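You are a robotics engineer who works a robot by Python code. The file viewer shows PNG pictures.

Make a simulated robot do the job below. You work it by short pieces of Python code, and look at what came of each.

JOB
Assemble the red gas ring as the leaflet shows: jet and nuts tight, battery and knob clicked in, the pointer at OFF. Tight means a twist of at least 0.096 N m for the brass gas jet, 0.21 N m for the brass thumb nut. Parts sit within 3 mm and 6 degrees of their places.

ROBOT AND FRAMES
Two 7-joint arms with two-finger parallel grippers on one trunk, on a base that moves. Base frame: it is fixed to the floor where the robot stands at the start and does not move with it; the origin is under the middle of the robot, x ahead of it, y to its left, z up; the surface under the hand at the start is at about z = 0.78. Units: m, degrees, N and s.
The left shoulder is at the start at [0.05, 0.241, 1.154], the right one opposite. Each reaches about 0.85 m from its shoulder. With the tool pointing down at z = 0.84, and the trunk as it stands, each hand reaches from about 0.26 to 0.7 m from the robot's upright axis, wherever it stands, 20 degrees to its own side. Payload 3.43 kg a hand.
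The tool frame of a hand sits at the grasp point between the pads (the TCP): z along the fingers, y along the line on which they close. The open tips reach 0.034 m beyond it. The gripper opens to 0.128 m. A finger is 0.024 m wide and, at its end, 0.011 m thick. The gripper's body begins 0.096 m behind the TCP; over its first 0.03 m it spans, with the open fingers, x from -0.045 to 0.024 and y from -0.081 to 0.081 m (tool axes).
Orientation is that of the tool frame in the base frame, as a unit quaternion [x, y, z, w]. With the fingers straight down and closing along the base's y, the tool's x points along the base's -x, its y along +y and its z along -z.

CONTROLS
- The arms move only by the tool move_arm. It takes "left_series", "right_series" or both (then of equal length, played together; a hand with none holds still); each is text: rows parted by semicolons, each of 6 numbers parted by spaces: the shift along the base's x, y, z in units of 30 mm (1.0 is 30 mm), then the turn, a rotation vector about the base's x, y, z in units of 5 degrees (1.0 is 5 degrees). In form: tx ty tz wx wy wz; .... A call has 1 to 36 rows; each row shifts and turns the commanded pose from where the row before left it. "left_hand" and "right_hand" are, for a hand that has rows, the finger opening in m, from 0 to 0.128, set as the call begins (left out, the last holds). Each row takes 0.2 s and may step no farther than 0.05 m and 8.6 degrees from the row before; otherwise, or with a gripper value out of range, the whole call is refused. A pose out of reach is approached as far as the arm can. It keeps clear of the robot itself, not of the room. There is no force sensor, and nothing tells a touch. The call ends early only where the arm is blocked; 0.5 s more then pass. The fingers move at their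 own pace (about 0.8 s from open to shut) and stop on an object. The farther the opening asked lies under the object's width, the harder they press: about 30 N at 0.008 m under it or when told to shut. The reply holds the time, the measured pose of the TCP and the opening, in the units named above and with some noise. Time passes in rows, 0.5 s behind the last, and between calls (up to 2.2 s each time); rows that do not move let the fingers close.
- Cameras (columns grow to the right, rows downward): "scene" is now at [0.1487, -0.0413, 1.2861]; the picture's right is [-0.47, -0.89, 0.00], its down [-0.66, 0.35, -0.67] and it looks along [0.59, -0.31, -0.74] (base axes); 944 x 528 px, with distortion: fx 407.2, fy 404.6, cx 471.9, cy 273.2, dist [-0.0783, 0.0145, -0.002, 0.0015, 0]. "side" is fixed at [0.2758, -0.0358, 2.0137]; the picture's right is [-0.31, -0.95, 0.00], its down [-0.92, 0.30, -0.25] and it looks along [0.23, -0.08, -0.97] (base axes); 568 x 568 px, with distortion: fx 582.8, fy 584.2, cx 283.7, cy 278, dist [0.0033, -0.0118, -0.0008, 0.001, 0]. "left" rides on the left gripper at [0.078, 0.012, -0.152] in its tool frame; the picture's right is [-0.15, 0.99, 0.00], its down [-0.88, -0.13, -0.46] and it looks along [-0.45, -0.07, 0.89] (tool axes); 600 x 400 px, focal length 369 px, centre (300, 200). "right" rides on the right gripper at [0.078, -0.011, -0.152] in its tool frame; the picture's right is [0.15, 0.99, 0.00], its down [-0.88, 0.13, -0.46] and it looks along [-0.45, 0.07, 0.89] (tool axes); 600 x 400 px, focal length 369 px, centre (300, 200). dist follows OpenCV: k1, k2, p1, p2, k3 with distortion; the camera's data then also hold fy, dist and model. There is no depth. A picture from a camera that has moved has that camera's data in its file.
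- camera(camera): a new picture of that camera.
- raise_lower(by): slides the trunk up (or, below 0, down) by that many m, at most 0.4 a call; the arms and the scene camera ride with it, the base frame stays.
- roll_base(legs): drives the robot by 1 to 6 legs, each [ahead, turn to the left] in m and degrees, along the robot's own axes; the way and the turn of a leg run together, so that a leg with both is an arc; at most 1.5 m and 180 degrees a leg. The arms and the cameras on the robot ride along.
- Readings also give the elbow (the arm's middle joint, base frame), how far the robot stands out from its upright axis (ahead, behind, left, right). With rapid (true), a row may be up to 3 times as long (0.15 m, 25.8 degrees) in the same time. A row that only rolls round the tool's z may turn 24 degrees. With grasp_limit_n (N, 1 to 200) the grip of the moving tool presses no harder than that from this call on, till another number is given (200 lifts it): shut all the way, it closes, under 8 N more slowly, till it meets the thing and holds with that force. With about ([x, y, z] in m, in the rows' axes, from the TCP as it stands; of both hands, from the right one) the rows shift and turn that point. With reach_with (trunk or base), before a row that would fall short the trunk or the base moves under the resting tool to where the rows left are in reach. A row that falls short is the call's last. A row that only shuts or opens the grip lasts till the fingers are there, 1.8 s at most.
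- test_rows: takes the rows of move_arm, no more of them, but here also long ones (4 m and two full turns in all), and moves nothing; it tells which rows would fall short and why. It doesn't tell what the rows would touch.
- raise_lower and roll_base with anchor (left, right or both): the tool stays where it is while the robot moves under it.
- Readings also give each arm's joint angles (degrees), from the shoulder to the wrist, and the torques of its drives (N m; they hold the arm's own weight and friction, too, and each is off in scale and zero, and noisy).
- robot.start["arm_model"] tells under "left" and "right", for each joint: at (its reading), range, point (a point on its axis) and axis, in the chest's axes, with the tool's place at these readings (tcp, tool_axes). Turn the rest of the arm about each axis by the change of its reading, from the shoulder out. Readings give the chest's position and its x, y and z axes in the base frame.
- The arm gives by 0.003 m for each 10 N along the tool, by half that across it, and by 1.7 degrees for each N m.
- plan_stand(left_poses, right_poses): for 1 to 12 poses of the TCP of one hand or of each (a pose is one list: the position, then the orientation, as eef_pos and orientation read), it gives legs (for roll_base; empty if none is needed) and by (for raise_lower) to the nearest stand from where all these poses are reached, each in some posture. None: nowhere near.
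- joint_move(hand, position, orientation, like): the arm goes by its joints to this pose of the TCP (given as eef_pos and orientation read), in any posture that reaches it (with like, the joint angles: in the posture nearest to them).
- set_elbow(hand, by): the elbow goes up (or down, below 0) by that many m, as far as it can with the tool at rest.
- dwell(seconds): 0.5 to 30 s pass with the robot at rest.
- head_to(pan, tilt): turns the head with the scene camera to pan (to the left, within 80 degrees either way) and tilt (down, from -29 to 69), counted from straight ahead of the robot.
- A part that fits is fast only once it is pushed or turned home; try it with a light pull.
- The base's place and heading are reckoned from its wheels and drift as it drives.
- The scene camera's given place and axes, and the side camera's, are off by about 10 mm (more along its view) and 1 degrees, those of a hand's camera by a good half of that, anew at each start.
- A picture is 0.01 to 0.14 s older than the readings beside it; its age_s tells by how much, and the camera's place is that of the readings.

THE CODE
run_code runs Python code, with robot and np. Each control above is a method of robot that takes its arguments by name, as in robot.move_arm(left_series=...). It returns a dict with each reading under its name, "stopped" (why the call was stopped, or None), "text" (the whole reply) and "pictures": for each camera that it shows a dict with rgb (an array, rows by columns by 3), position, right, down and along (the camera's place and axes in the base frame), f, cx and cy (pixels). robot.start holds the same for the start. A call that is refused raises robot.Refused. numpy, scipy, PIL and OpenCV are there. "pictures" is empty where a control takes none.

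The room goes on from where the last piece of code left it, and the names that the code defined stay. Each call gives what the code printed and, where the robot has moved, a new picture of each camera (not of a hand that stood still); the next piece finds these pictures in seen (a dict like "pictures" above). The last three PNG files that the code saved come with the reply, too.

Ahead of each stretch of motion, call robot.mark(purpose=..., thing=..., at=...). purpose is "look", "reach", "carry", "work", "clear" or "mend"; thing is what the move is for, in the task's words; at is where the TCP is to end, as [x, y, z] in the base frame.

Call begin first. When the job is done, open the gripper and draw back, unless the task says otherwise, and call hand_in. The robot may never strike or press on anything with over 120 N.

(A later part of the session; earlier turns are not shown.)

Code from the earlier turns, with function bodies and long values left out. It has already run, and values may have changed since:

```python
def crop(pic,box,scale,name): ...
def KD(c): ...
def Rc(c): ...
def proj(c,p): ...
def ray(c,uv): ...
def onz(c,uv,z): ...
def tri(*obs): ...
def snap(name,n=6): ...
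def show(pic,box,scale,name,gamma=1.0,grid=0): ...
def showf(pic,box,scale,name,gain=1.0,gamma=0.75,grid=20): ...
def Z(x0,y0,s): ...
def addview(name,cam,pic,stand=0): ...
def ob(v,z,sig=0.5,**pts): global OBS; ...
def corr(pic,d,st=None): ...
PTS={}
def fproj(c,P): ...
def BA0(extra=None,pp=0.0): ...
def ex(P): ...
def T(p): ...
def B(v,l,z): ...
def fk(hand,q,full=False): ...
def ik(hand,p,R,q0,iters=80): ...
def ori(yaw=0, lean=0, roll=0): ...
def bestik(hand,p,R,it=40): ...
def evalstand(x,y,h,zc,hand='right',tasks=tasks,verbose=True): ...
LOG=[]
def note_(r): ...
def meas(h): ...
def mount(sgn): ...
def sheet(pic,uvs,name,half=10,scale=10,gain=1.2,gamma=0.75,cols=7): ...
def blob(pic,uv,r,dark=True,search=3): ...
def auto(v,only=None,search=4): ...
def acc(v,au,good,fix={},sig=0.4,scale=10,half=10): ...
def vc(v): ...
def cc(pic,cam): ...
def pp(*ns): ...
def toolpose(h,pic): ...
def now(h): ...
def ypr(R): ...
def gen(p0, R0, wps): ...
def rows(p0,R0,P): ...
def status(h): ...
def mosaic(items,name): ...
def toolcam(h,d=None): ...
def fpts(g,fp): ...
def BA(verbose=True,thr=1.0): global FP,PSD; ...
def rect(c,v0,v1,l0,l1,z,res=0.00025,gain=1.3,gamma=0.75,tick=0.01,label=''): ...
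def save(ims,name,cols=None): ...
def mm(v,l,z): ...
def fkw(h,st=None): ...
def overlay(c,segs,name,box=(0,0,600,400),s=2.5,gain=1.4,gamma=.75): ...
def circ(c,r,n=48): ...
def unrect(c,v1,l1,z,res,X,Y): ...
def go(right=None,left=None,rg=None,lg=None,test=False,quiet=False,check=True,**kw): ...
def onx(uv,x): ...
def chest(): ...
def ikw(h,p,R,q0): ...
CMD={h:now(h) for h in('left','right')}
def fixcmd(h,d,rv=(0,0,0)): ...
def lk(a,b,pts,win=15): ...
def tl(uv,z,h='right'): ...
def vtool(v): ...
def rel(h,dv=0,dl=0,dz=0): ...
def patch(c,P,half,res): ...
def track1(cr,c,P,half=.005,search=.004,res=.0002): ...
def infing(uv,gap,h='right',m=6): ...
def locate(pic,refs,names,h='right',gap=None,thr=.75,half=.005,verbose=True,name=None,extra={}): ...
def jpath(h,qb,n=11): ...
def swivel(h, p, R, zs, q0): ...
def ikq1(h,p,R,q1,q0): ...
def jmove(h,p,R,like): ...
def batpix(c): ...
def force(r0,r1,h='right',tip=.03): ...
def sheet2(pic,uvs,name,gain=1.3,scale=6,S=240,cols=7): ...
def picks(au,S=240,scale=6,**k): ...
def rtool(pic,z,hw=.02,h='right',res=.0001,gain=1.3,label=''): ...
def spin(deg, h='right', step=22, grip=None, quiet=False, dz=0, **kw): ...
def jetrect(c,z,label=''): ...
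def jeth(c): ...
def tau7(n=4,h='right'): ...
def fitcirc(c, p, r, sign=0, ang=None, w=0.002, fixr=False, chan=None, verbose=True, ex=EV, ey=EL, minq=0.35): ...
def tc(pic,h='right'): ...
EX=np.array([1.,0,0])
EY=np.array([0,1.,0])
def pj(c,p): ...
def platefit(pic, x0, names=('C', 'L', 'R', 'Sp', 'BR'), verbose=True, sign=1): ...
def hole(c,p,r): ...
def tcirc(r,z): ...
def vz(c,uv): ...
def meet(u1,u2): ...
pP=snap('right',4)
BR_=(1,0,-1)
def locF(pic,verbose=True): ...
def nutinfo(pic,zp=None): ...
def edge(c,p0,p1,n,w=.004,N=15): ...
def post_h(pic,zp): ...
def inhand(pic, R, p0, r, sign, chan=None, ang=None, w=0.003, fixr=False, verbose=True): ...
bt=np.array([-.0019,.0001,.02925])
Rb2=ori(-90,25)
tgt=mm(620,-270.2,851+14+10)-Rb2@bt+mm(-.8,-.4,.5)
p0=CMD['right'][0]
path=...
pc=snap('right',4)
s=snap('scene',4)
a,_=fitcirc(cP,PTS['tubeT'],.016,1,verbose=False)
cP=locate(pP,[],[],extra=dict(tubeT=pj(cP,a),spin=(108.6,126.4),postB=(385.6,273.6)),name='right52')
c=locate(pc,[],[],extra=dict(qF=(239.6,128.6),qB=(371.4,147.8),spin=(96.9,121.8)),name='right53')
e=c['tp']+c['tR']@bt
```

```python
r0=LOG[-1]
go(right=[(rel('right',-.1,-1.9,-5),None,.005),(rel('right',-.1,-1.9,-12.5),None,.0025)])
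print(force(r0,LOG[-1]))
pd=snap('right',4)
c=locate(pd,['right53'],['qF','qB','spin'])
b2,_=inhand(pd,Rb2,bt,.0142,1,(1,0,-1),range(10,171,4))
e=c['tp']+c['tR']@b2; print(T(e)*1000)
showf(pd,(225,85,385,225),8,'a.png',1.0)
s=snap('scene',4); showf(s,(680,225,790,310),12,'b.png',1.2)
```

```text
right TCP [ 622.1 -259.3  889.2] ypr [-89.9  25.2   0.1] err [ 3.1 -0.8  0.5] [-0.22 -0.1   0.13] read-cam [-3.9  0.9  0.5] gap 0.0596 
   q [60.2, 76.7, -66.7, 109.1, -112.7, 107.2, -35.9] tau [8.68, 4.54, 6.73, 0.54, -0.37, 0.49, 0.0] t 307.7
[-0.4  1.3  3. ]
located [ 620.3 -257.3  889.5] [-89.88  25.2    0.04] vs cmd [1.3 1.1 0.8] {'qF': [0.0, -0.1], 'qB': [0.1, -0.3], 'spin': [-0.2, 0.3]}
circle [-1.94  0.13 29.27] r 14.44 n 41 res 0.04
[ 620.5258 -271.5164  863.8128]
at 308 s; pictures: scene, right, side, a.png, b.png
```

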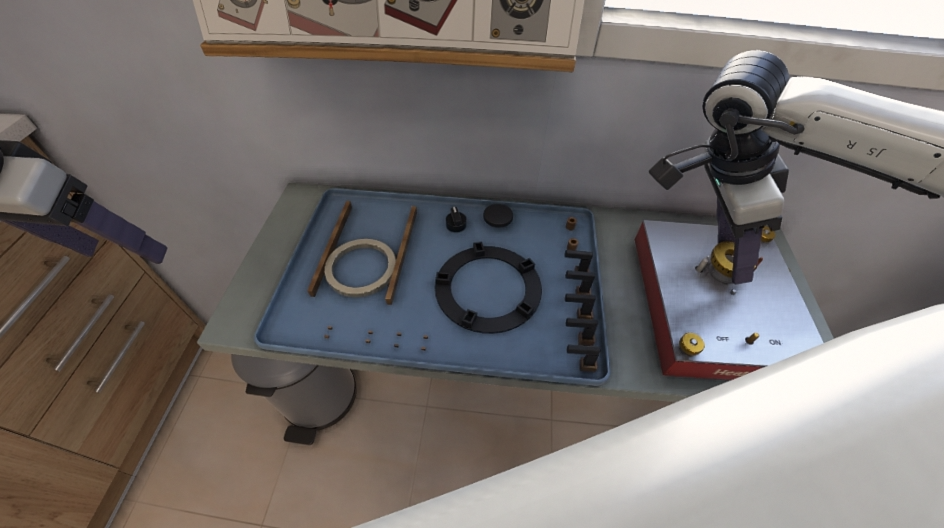

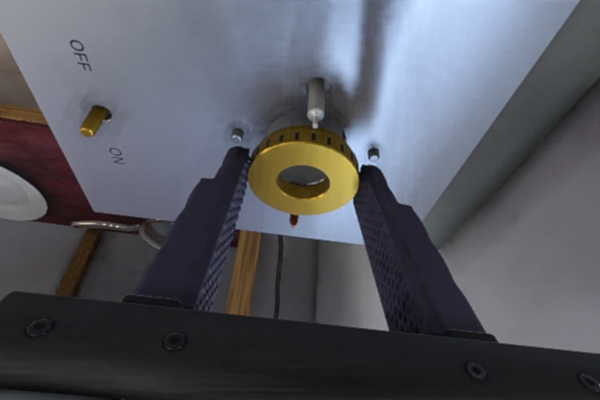

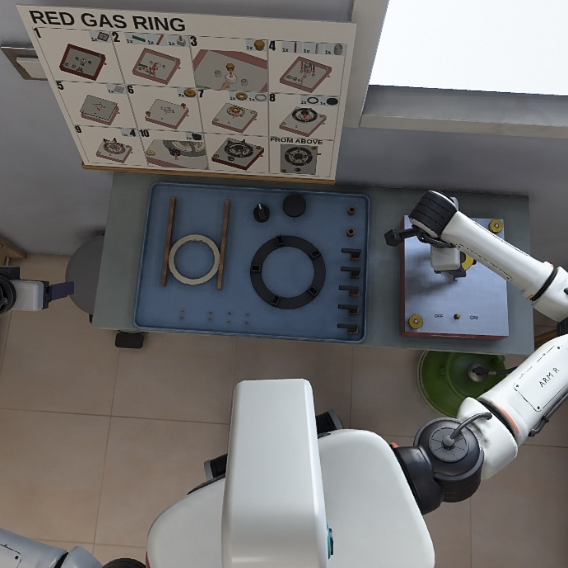

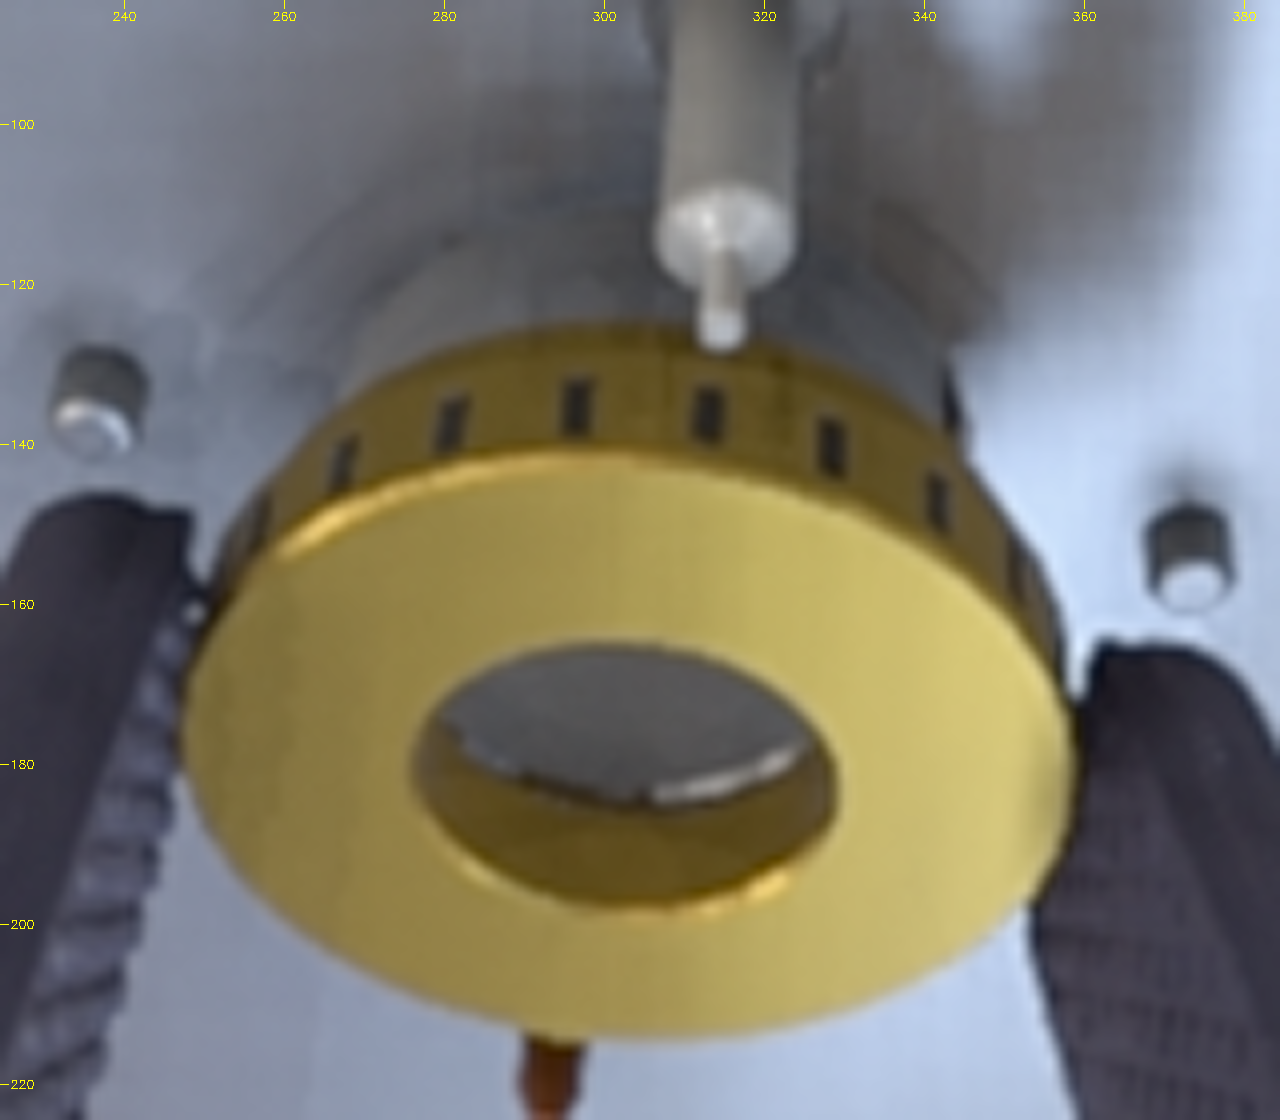

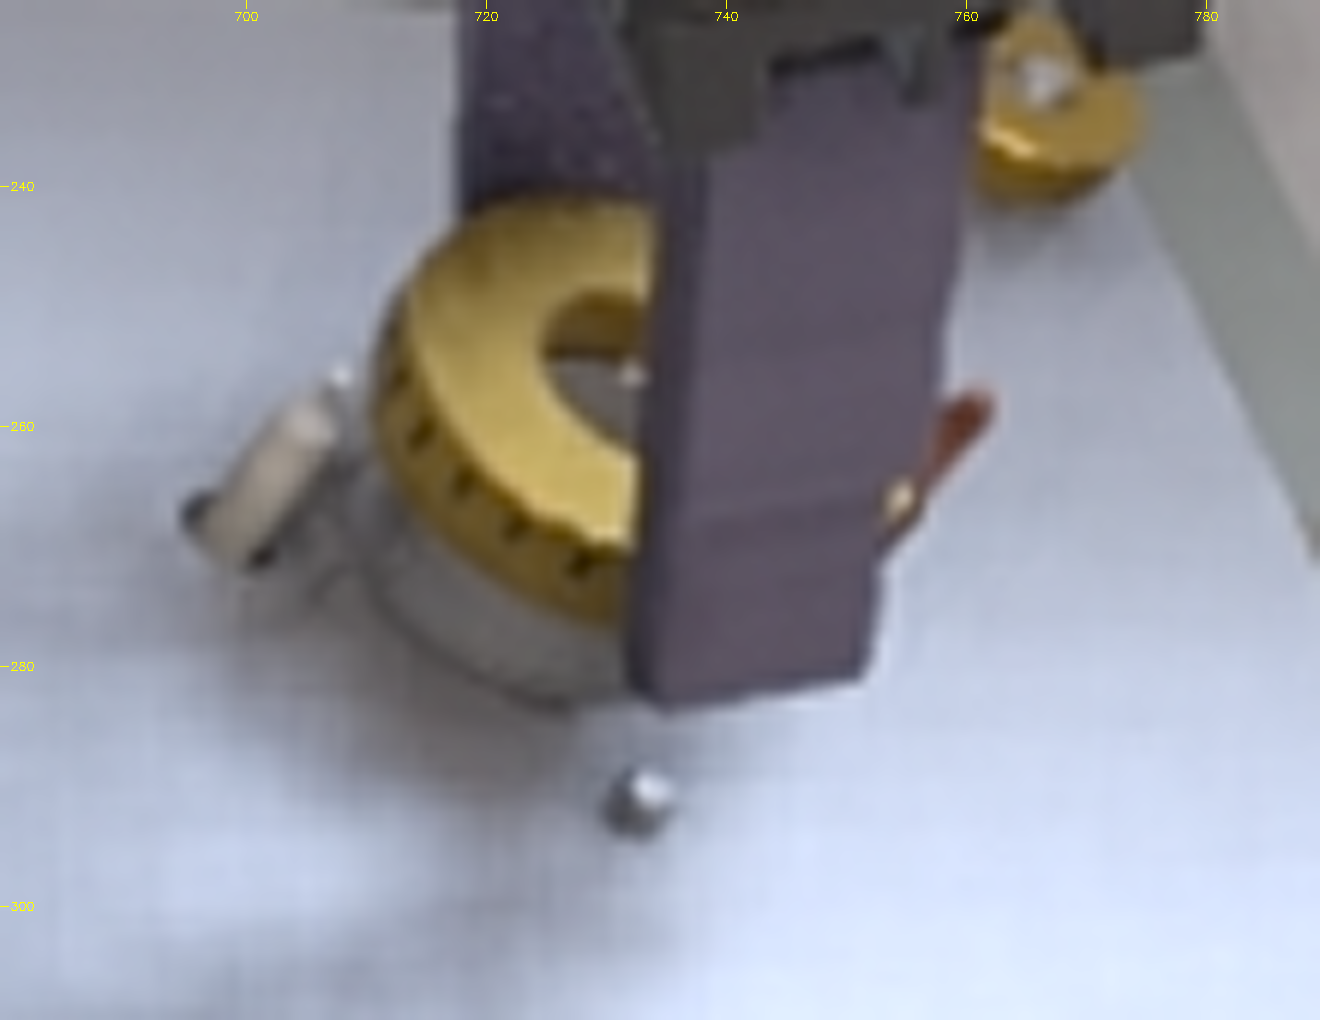

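```python
c=locate(pd,['right53'],['qF','qB','spin'])
e=c['tp']+c['tR']@b2
pt_,r_=fitcirc(c,e,.030,-1,chan=BR_,ang=range(-140,-39,4),fixr=True)
pt2,r_=fitcirc(c,e,.0143,1,chan=(1,0,-1),ang=range(10,171,4))
for dz in (9,10,11):
    print(dz); fitcirc(c,e-mm(0,0,dz),.030,-1,chan=BR_,ang=range(30,151,4),fixr=True); fitcirc(c,e-mm(0,0,dz),.014,1,chan=BR_,ang=range(-130,-49,4),fixr=True,w=.0015)
overlay(c,[circ(PTS['tubeT'],.016),circ(e-mm(0,0,10),.014),circ(mm(620,-270.1,831.5),.022)],'a.png',(262,150,345,205),20,1.3)
d=snap('side',6); cd=cc(d,'side'); cs=cc(s,'scene')
overlay(cd,[circ(e,.030),circ(e,.0143)],'b.png',(430,235,485,285),20,1.1)
overlay(cs,[circ(e,.030),circ(e,.0143),circ(e-mm(0,0,10),.030),circ(mm(620,-270.1,831.5),.022),circ(PTS['qF'],.003)],'c.png',(690,230,770,300),16,1.1)
```

```text
located [ 620.3 -257.3  889.5] [-89.88  25.2    0.04] vs cmd [1.3 1.1 0.8] {'qF': [0.0, -0.1], 'qB': [0.1, -0.3], 'spin': [-0.2, 0.3]}
circle [ 620.59 -270.78  863.81] r 30.0 n 26 res 0.07
circle [ 620.51 -271.42  863.81] r 14.41 n 41 res 0.04
9
circle [ 620.81 -268.72  854.81] r 30.0 n 31 res 0.52
circle [ 620.14 -270.89  854.81] r 14.0 n 21 res 0.19
10
circle [ 619.82 -269.92  853.81] r 30.0 n 31 res 0.43
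circle [ 620.26 -272.18  853.81] r 14.0 n 21 res 0.19
11
circle [ 620.96 -270.37  852.81] r 30.0 n 31 res 0.44
circle [ 620.3  -273.36  852.81] r 14.0 n 21 res 0.19
at 308 s; pictures: a.png, b.png, c.png
```

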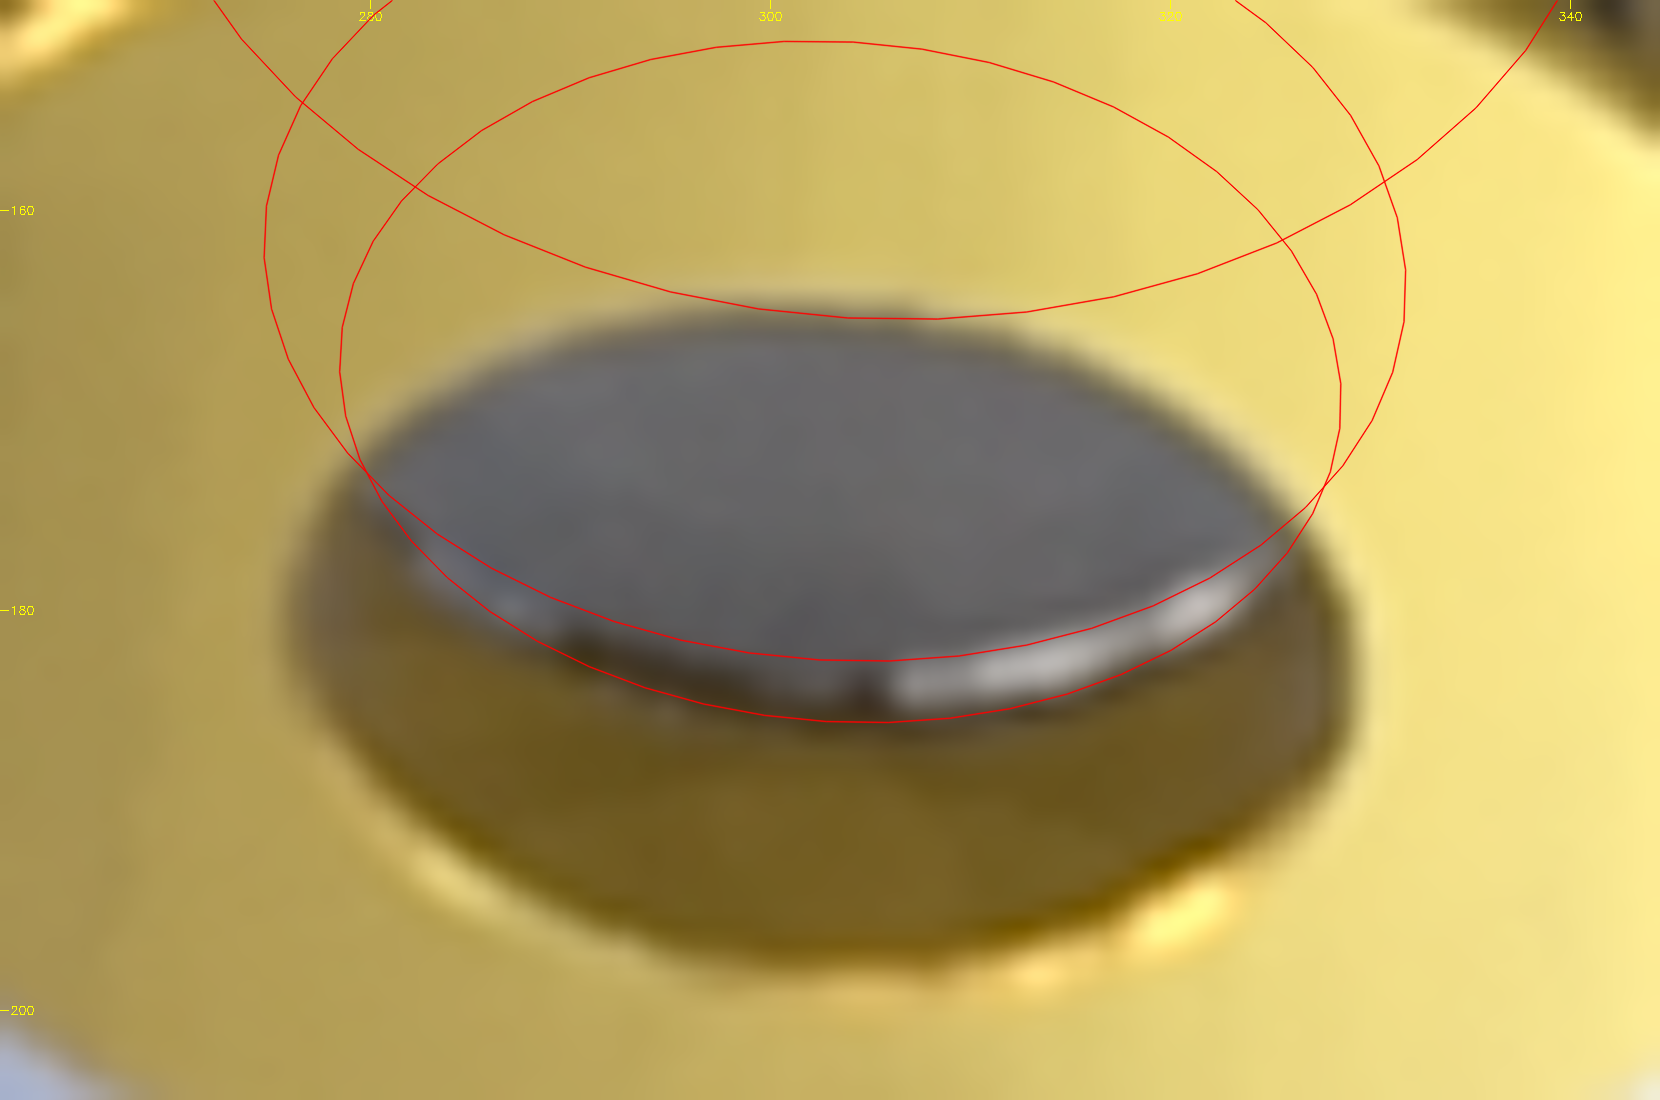

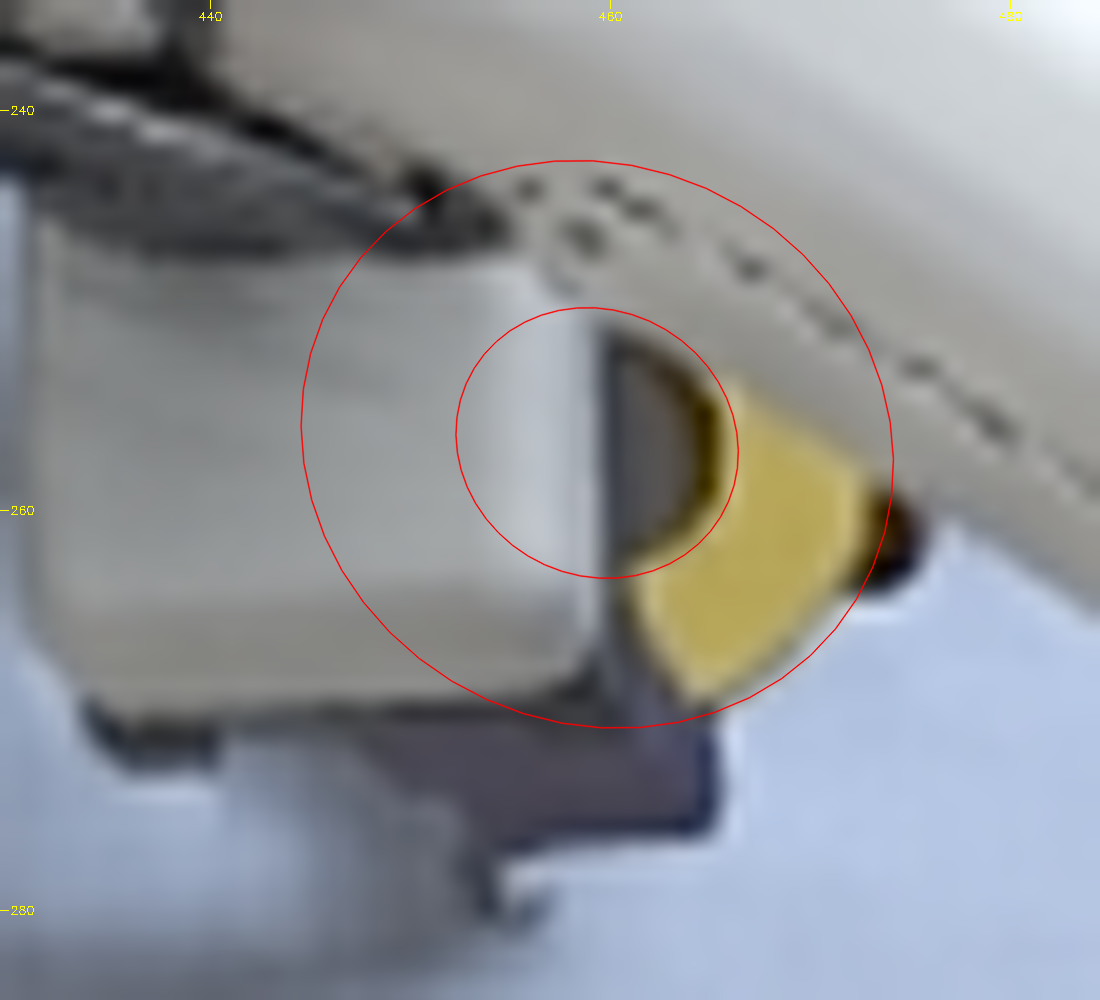

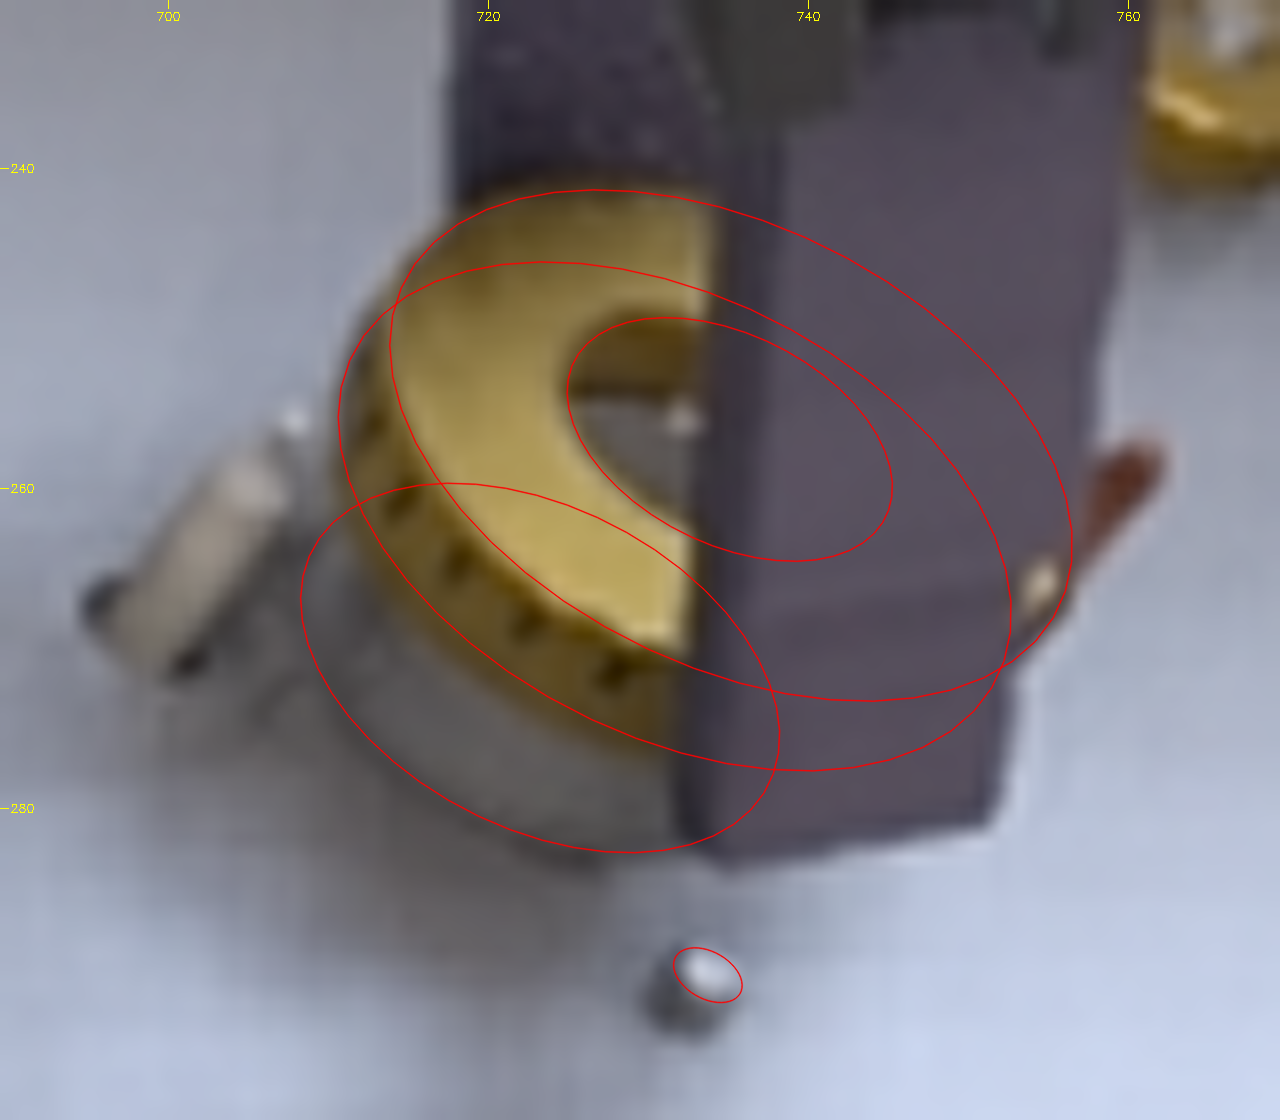

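```python
go(right=[(rel('right',-.9,.3,0),None,.001),(rel('right',-.9,.3,-2.5),None,.0013)])
print(force(r0,LOG[-1]))
pe=snap('right',4)
c=locate(pe,['right53'],['qF','qB','spin'])
b3,_=inhand(pe,Rb2,bt,.0142,1,(1,0,-1),range(10,171,4))
e=c['tp']+c['tR']@b3; print(T(e)*1000)
mosaic([(pd,(225,85,385,225),6,1.1),(pe,(225,85,385,225),6,1.1)],'a.png')
```

```text
right TCP [ 620.8 -256.8  885.5] ypr [-89.8  25.1   0.2] err [ 2.7  1.3 -0.7] [-0.11 -0.16  0.23] read-cam [-2.8 -0.9  0.6] gap 0.0596 
   q [59.9, 76.5, -66.9, 109.2, -112.9, 106.9, -35.5] tau [8.98, 4.17, 6.94, 0.61, -0.28, 0.58, 0.1] t 308.8
[0.  0.6 2. ]
located [ 619.2 -256.9  886.2] [-89.85  25.12   0.15] vs cmd [1.1 1.3 0. ] {'spin': [-0.1, 0.0]}
circle [-2.    0.14 29.3 ] r 14.49 n 41 res 0.06
[ 619.4596 -271.0975  860.557 ]
at 309 s; pictures: scene, side, a.png
```

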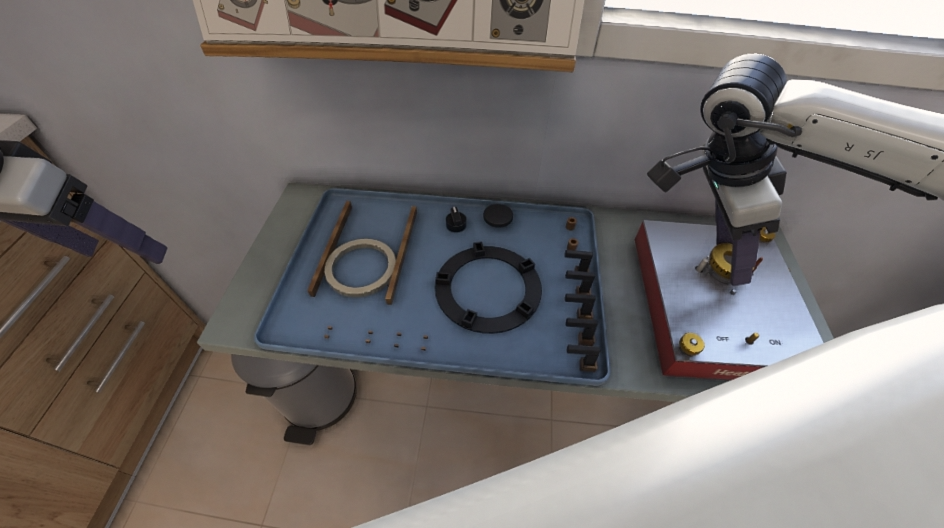

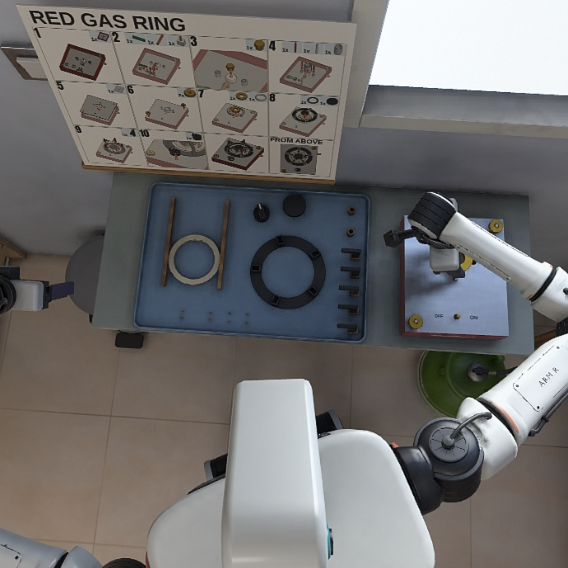

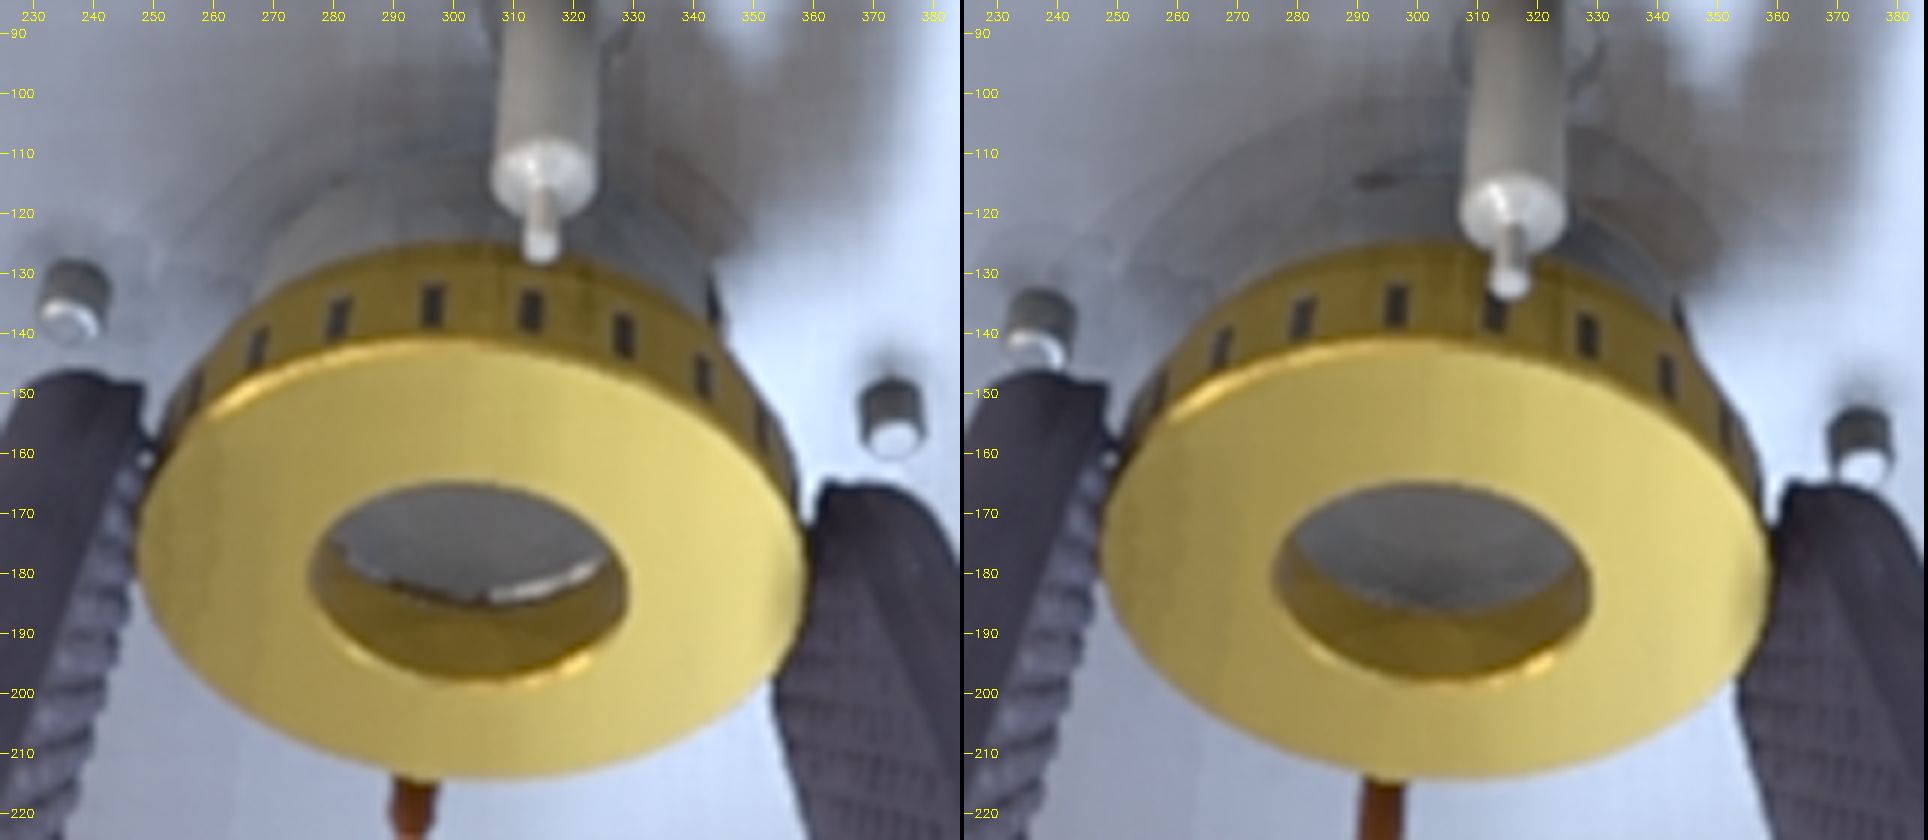

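```python
p0=CMD['right'][0]
Rd=ori(-90,0)
pdr=mm(611,279,787+35.3)
robot.mark(purpose='clear',thing='brass burner ring',at=(p0+mm(0,8,34)).tolist())
go(right=[('wait',2),(p0+mm(0,8,34),None,.017)],rg=.072,quiet=True)
pB1=snap('right',4)
robot.mark(purpose='reach',thing='drip ring',at=pdr.tolist())
go(right=[(mm(612,-190,928),ori(-90,20),.035),(mm(598,180,910),ori(-90,2),.046),(pdr+mm(-4,-15,55),Rd,.045),(pdr+mm(0,0,30),None,.025)],rg=.120)
pa=snap('right',4)
showf(pa,(0,0,600,400),2.5,'a.png',1.2)
showf(pB1,(200,60,420,220),7,'b.png',1.1)
```

```text
right TCP [613.3 279.  852.7] ypr [-90.4   0.2  -0. ] err [2.3 0.  0.4] [-0.21  0.   -0.37] read-cam [-2.8 -0.1  0.6] gap 0.12 
   q [80.1, -3.4, -84.0, 43.5, -101.6, 87.6, -18.4] tau [17.25, -0.7, 4.65, 1.18, -0.08, -0.05, 0.09] t 314.2
at 314 s; pictures: scene, right, side, a.png, b.png
```

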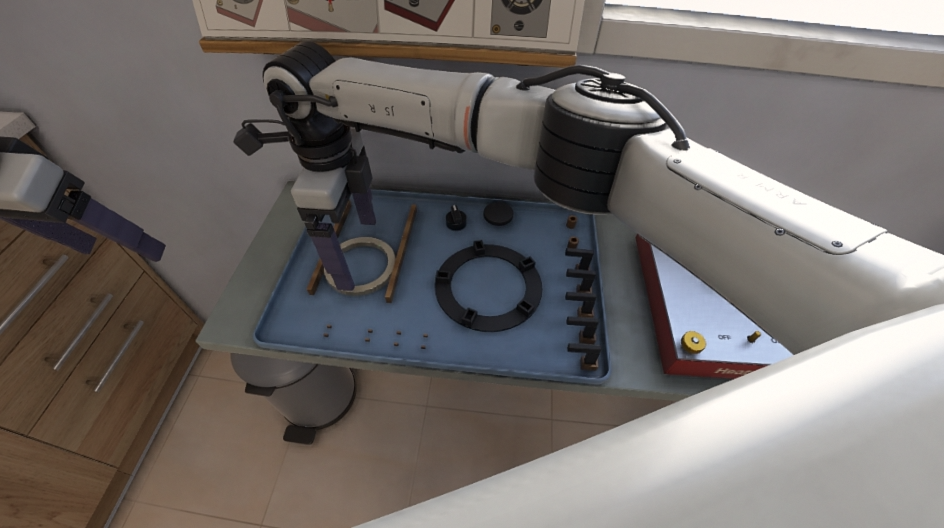

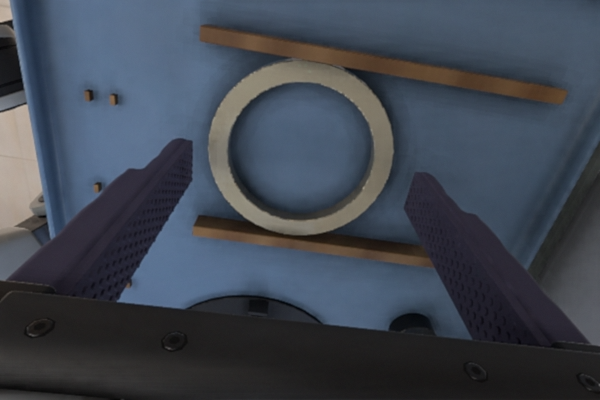

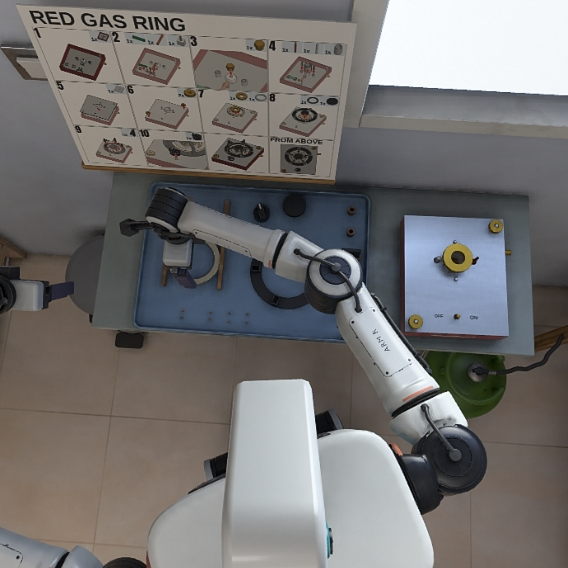

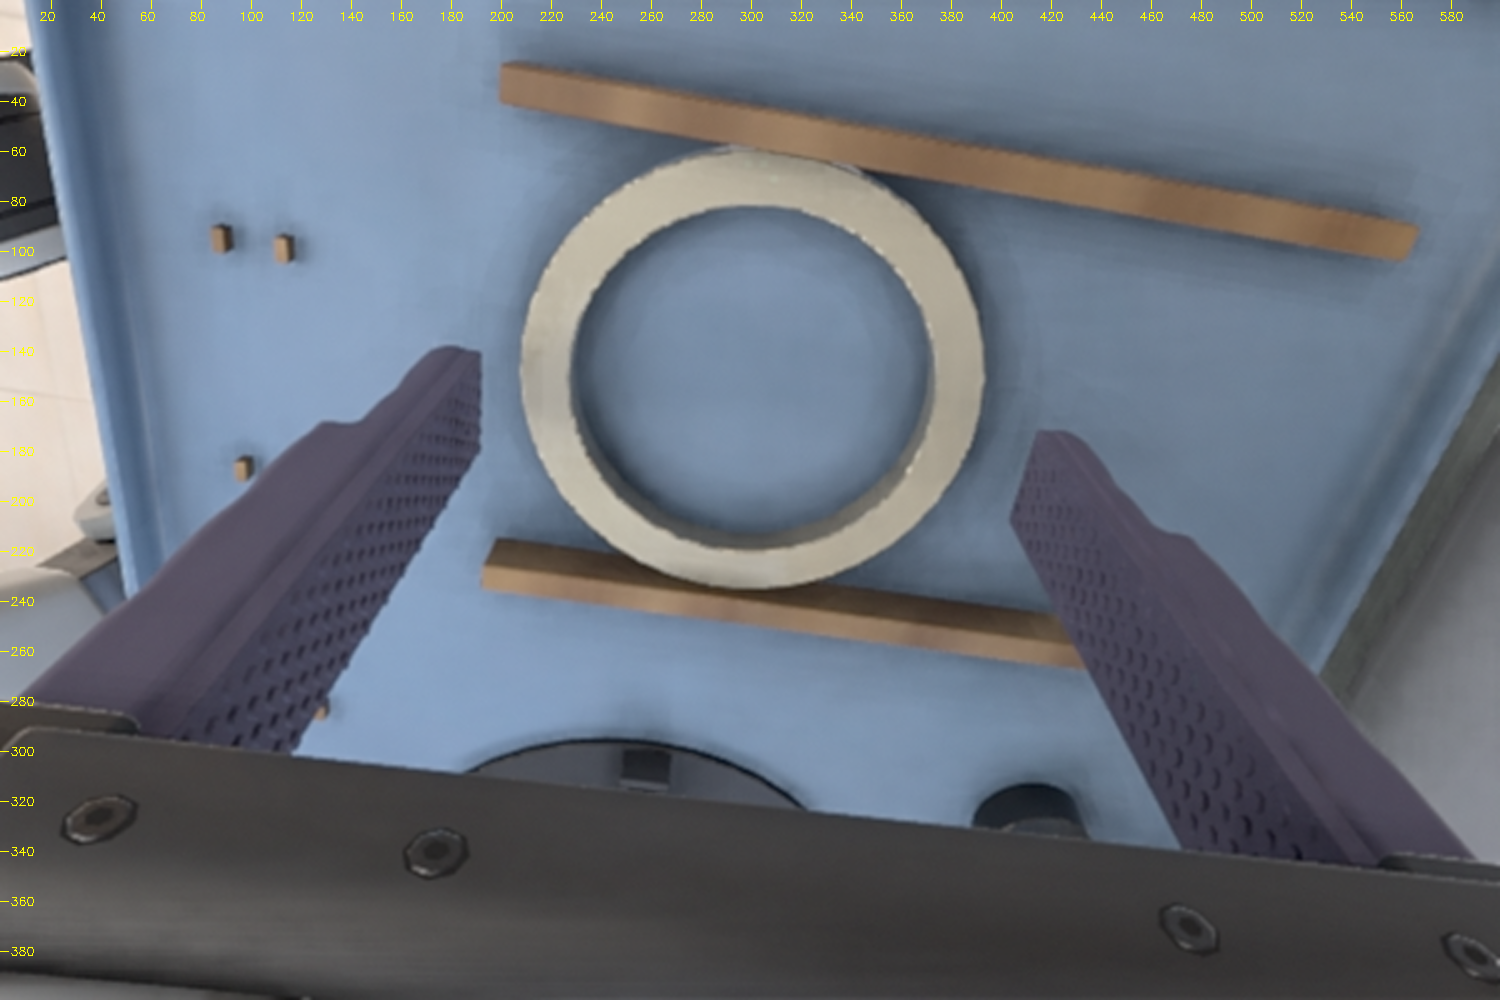

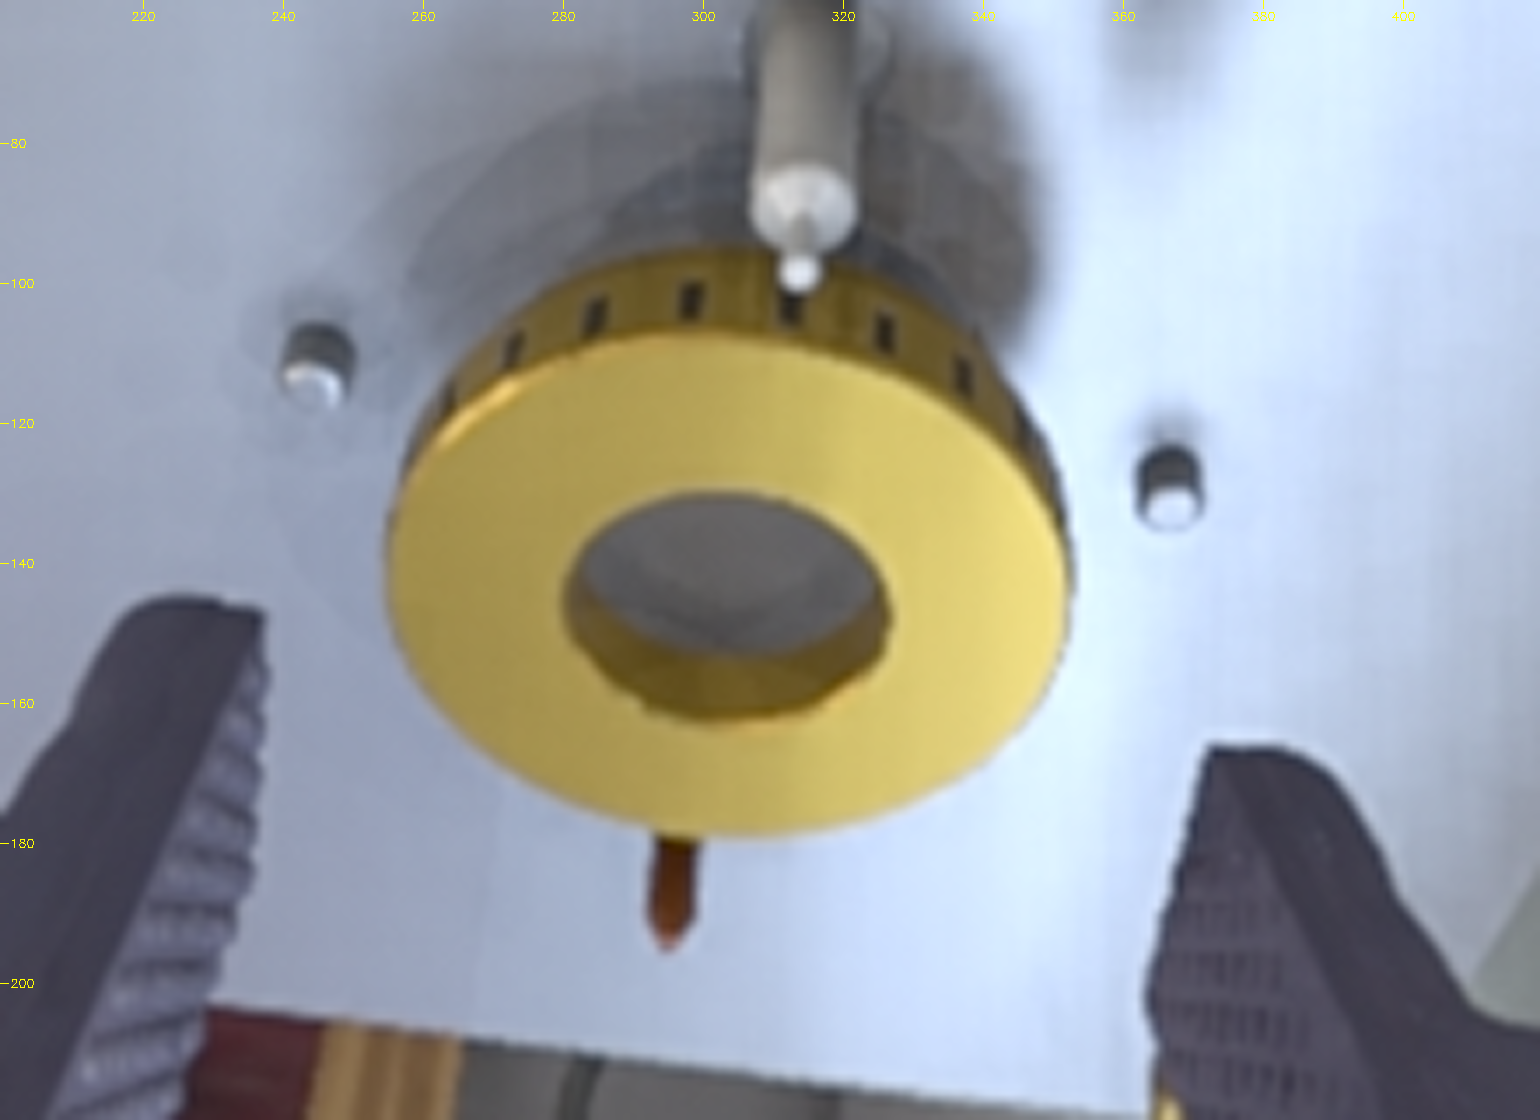

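```python
t=tc(pa)
for z in (.058,.061,.064):
    fitcirc(t,[0,0,z],.056,-1,ex=EX,ey=EY,w=.004,chan=BR_,ang=range(50,311,4)); fitcirc(t,[0,0,z],.044,1,ex=EX,ey=EY,w=.004,chan=BR_,ang=range(-70,71,4))
for z in (.066,.069,.072): fitcirc(t,[0,0,z],.045,1,ex=EX,ey=EY,w=.003,chan=BR_,ang=range(130,231,4),fixr=True)
mosaic([(pa,(260,195,350,250),12,1.3),(pa,(260,45,350,95),9,1.3)],'a.png')
```

```text
circle [ 2.03 -1.39 58.  ] r 55.92 n 52 res 0.06
circle [ 2.08 -1.37 58.  ] r 44.08 n 36 res 0.06
circle [ 0.9  -1.22 61.  ] r 56.71 n 52 res 0.07
circle [ 0.91 -1.19 61.  ] r 44.74 n 36 res 0.06
circle [-0.21 -1.04 64.  ] r 57.51 n 52 res 0.07
circle [-0.15 -1.01 64.  ] r 45.33 n 36 res 0.06
circle [-1.49 -1.22 66.  ] r 45.0 n 26 res 0.25
circle [ 2.33 -1.17 69.  ] r 45.0 n 26 res 0.12
circle [ 0.64 -0.91 72.  ] r 45.0 n 26 res 0.12
at 314 s; pictures: a.png
```

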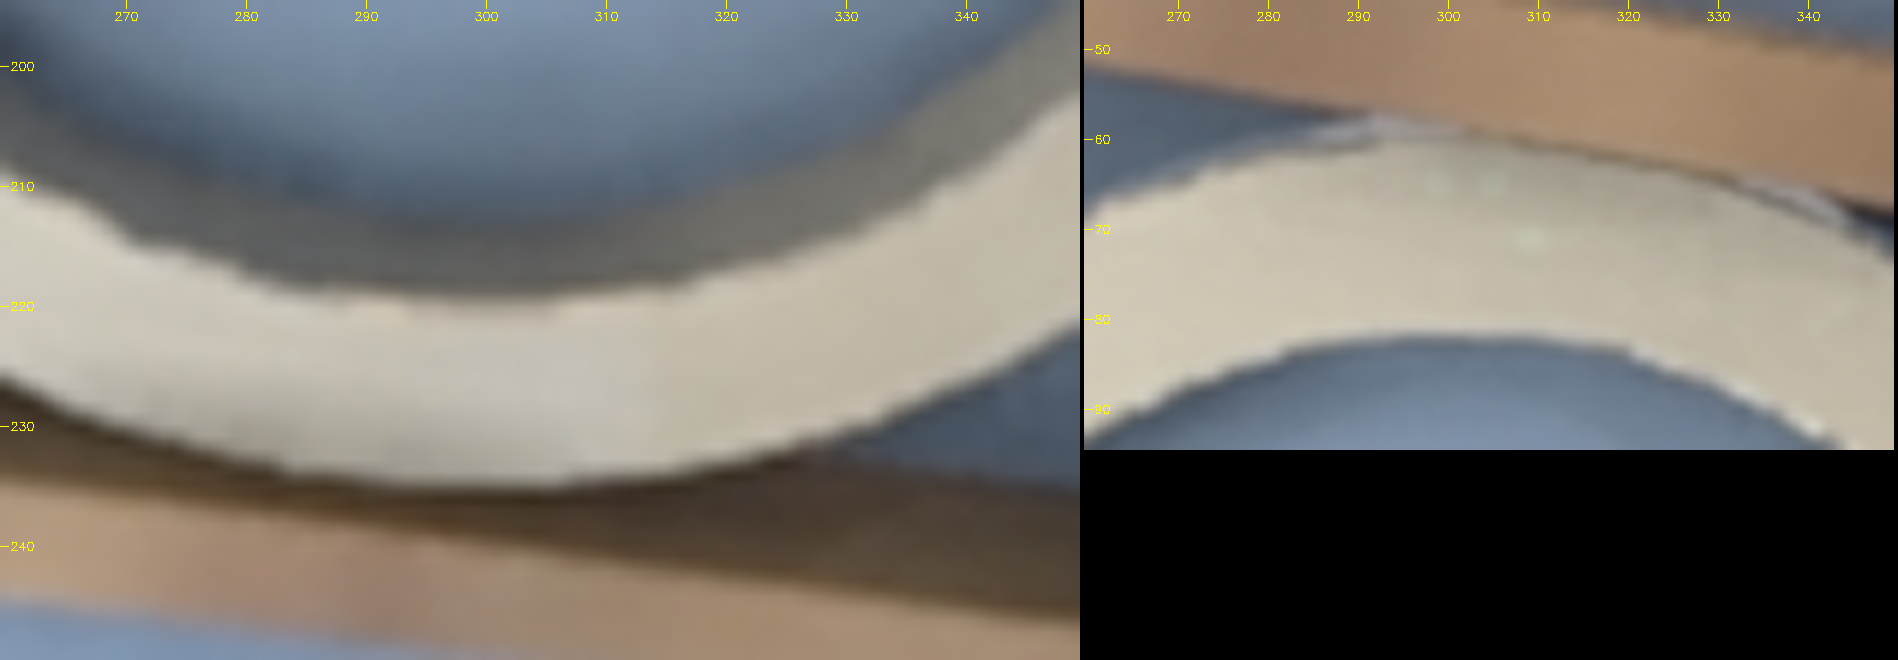

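```python
r0=LOG[-1]
pg=CMD['right'][0]+Rd@np.array([.0008,-.0011,.0318])
go(right=[(pg+mm(0,0,12),None,.012),(pg,None,.004)],rg=.126,quiet=True)
print(force(r0,LOG[-1]))
go(right=[('wait',1)],rg=0.0,grasp_limit_n=18)
pb=snap('right',4); t=tc(pb)
for z in (.029,.031):
    fitcirc(t,[0,0,z],.057,-1,ex=EX,ey=EY,w=.003,chan=BR_,ang=range(125,236,4)); fitcirc(t,[0,0,z],.045,1,ex=EX,ey=EY,w=.003,chan=BR_,ang=range(-75,76,4))
showf(pb,(130,40,480,290),5,'a.png',1.2)
```

```text
[ 0.6 -0.3 -1. ]
right TCP [611.8 278.8 820.1] ypr [-90.3   0.1  -0. ] err [ 1.9 -1.  -0.4] [-0.14  0.02 -0.27] read-cam [-1.3  1.4  0.4] gap 0.1102 
   q [77.3, -4.6, -85.3, 40.7, -102.7, 84.3, -19.6] tau [17.69, -1.77, 4.56, 1.38, 0.05, 0.09, 0.03] t 316.7
circle [-0.08  0.11 29.  ] r 57.01 n 22 res 0.09
circle [-0.14  0.08 29.  ] r 44.98 n 38 res 0.07
circle [-1.03  0.27 31.  ] r 57.6 n 22 res 0.1
circle [-1.02  0.24 31.  ] r 45.46 n 38 res 0.09
at 317 s; pictures: scene, right, side, a.png
```

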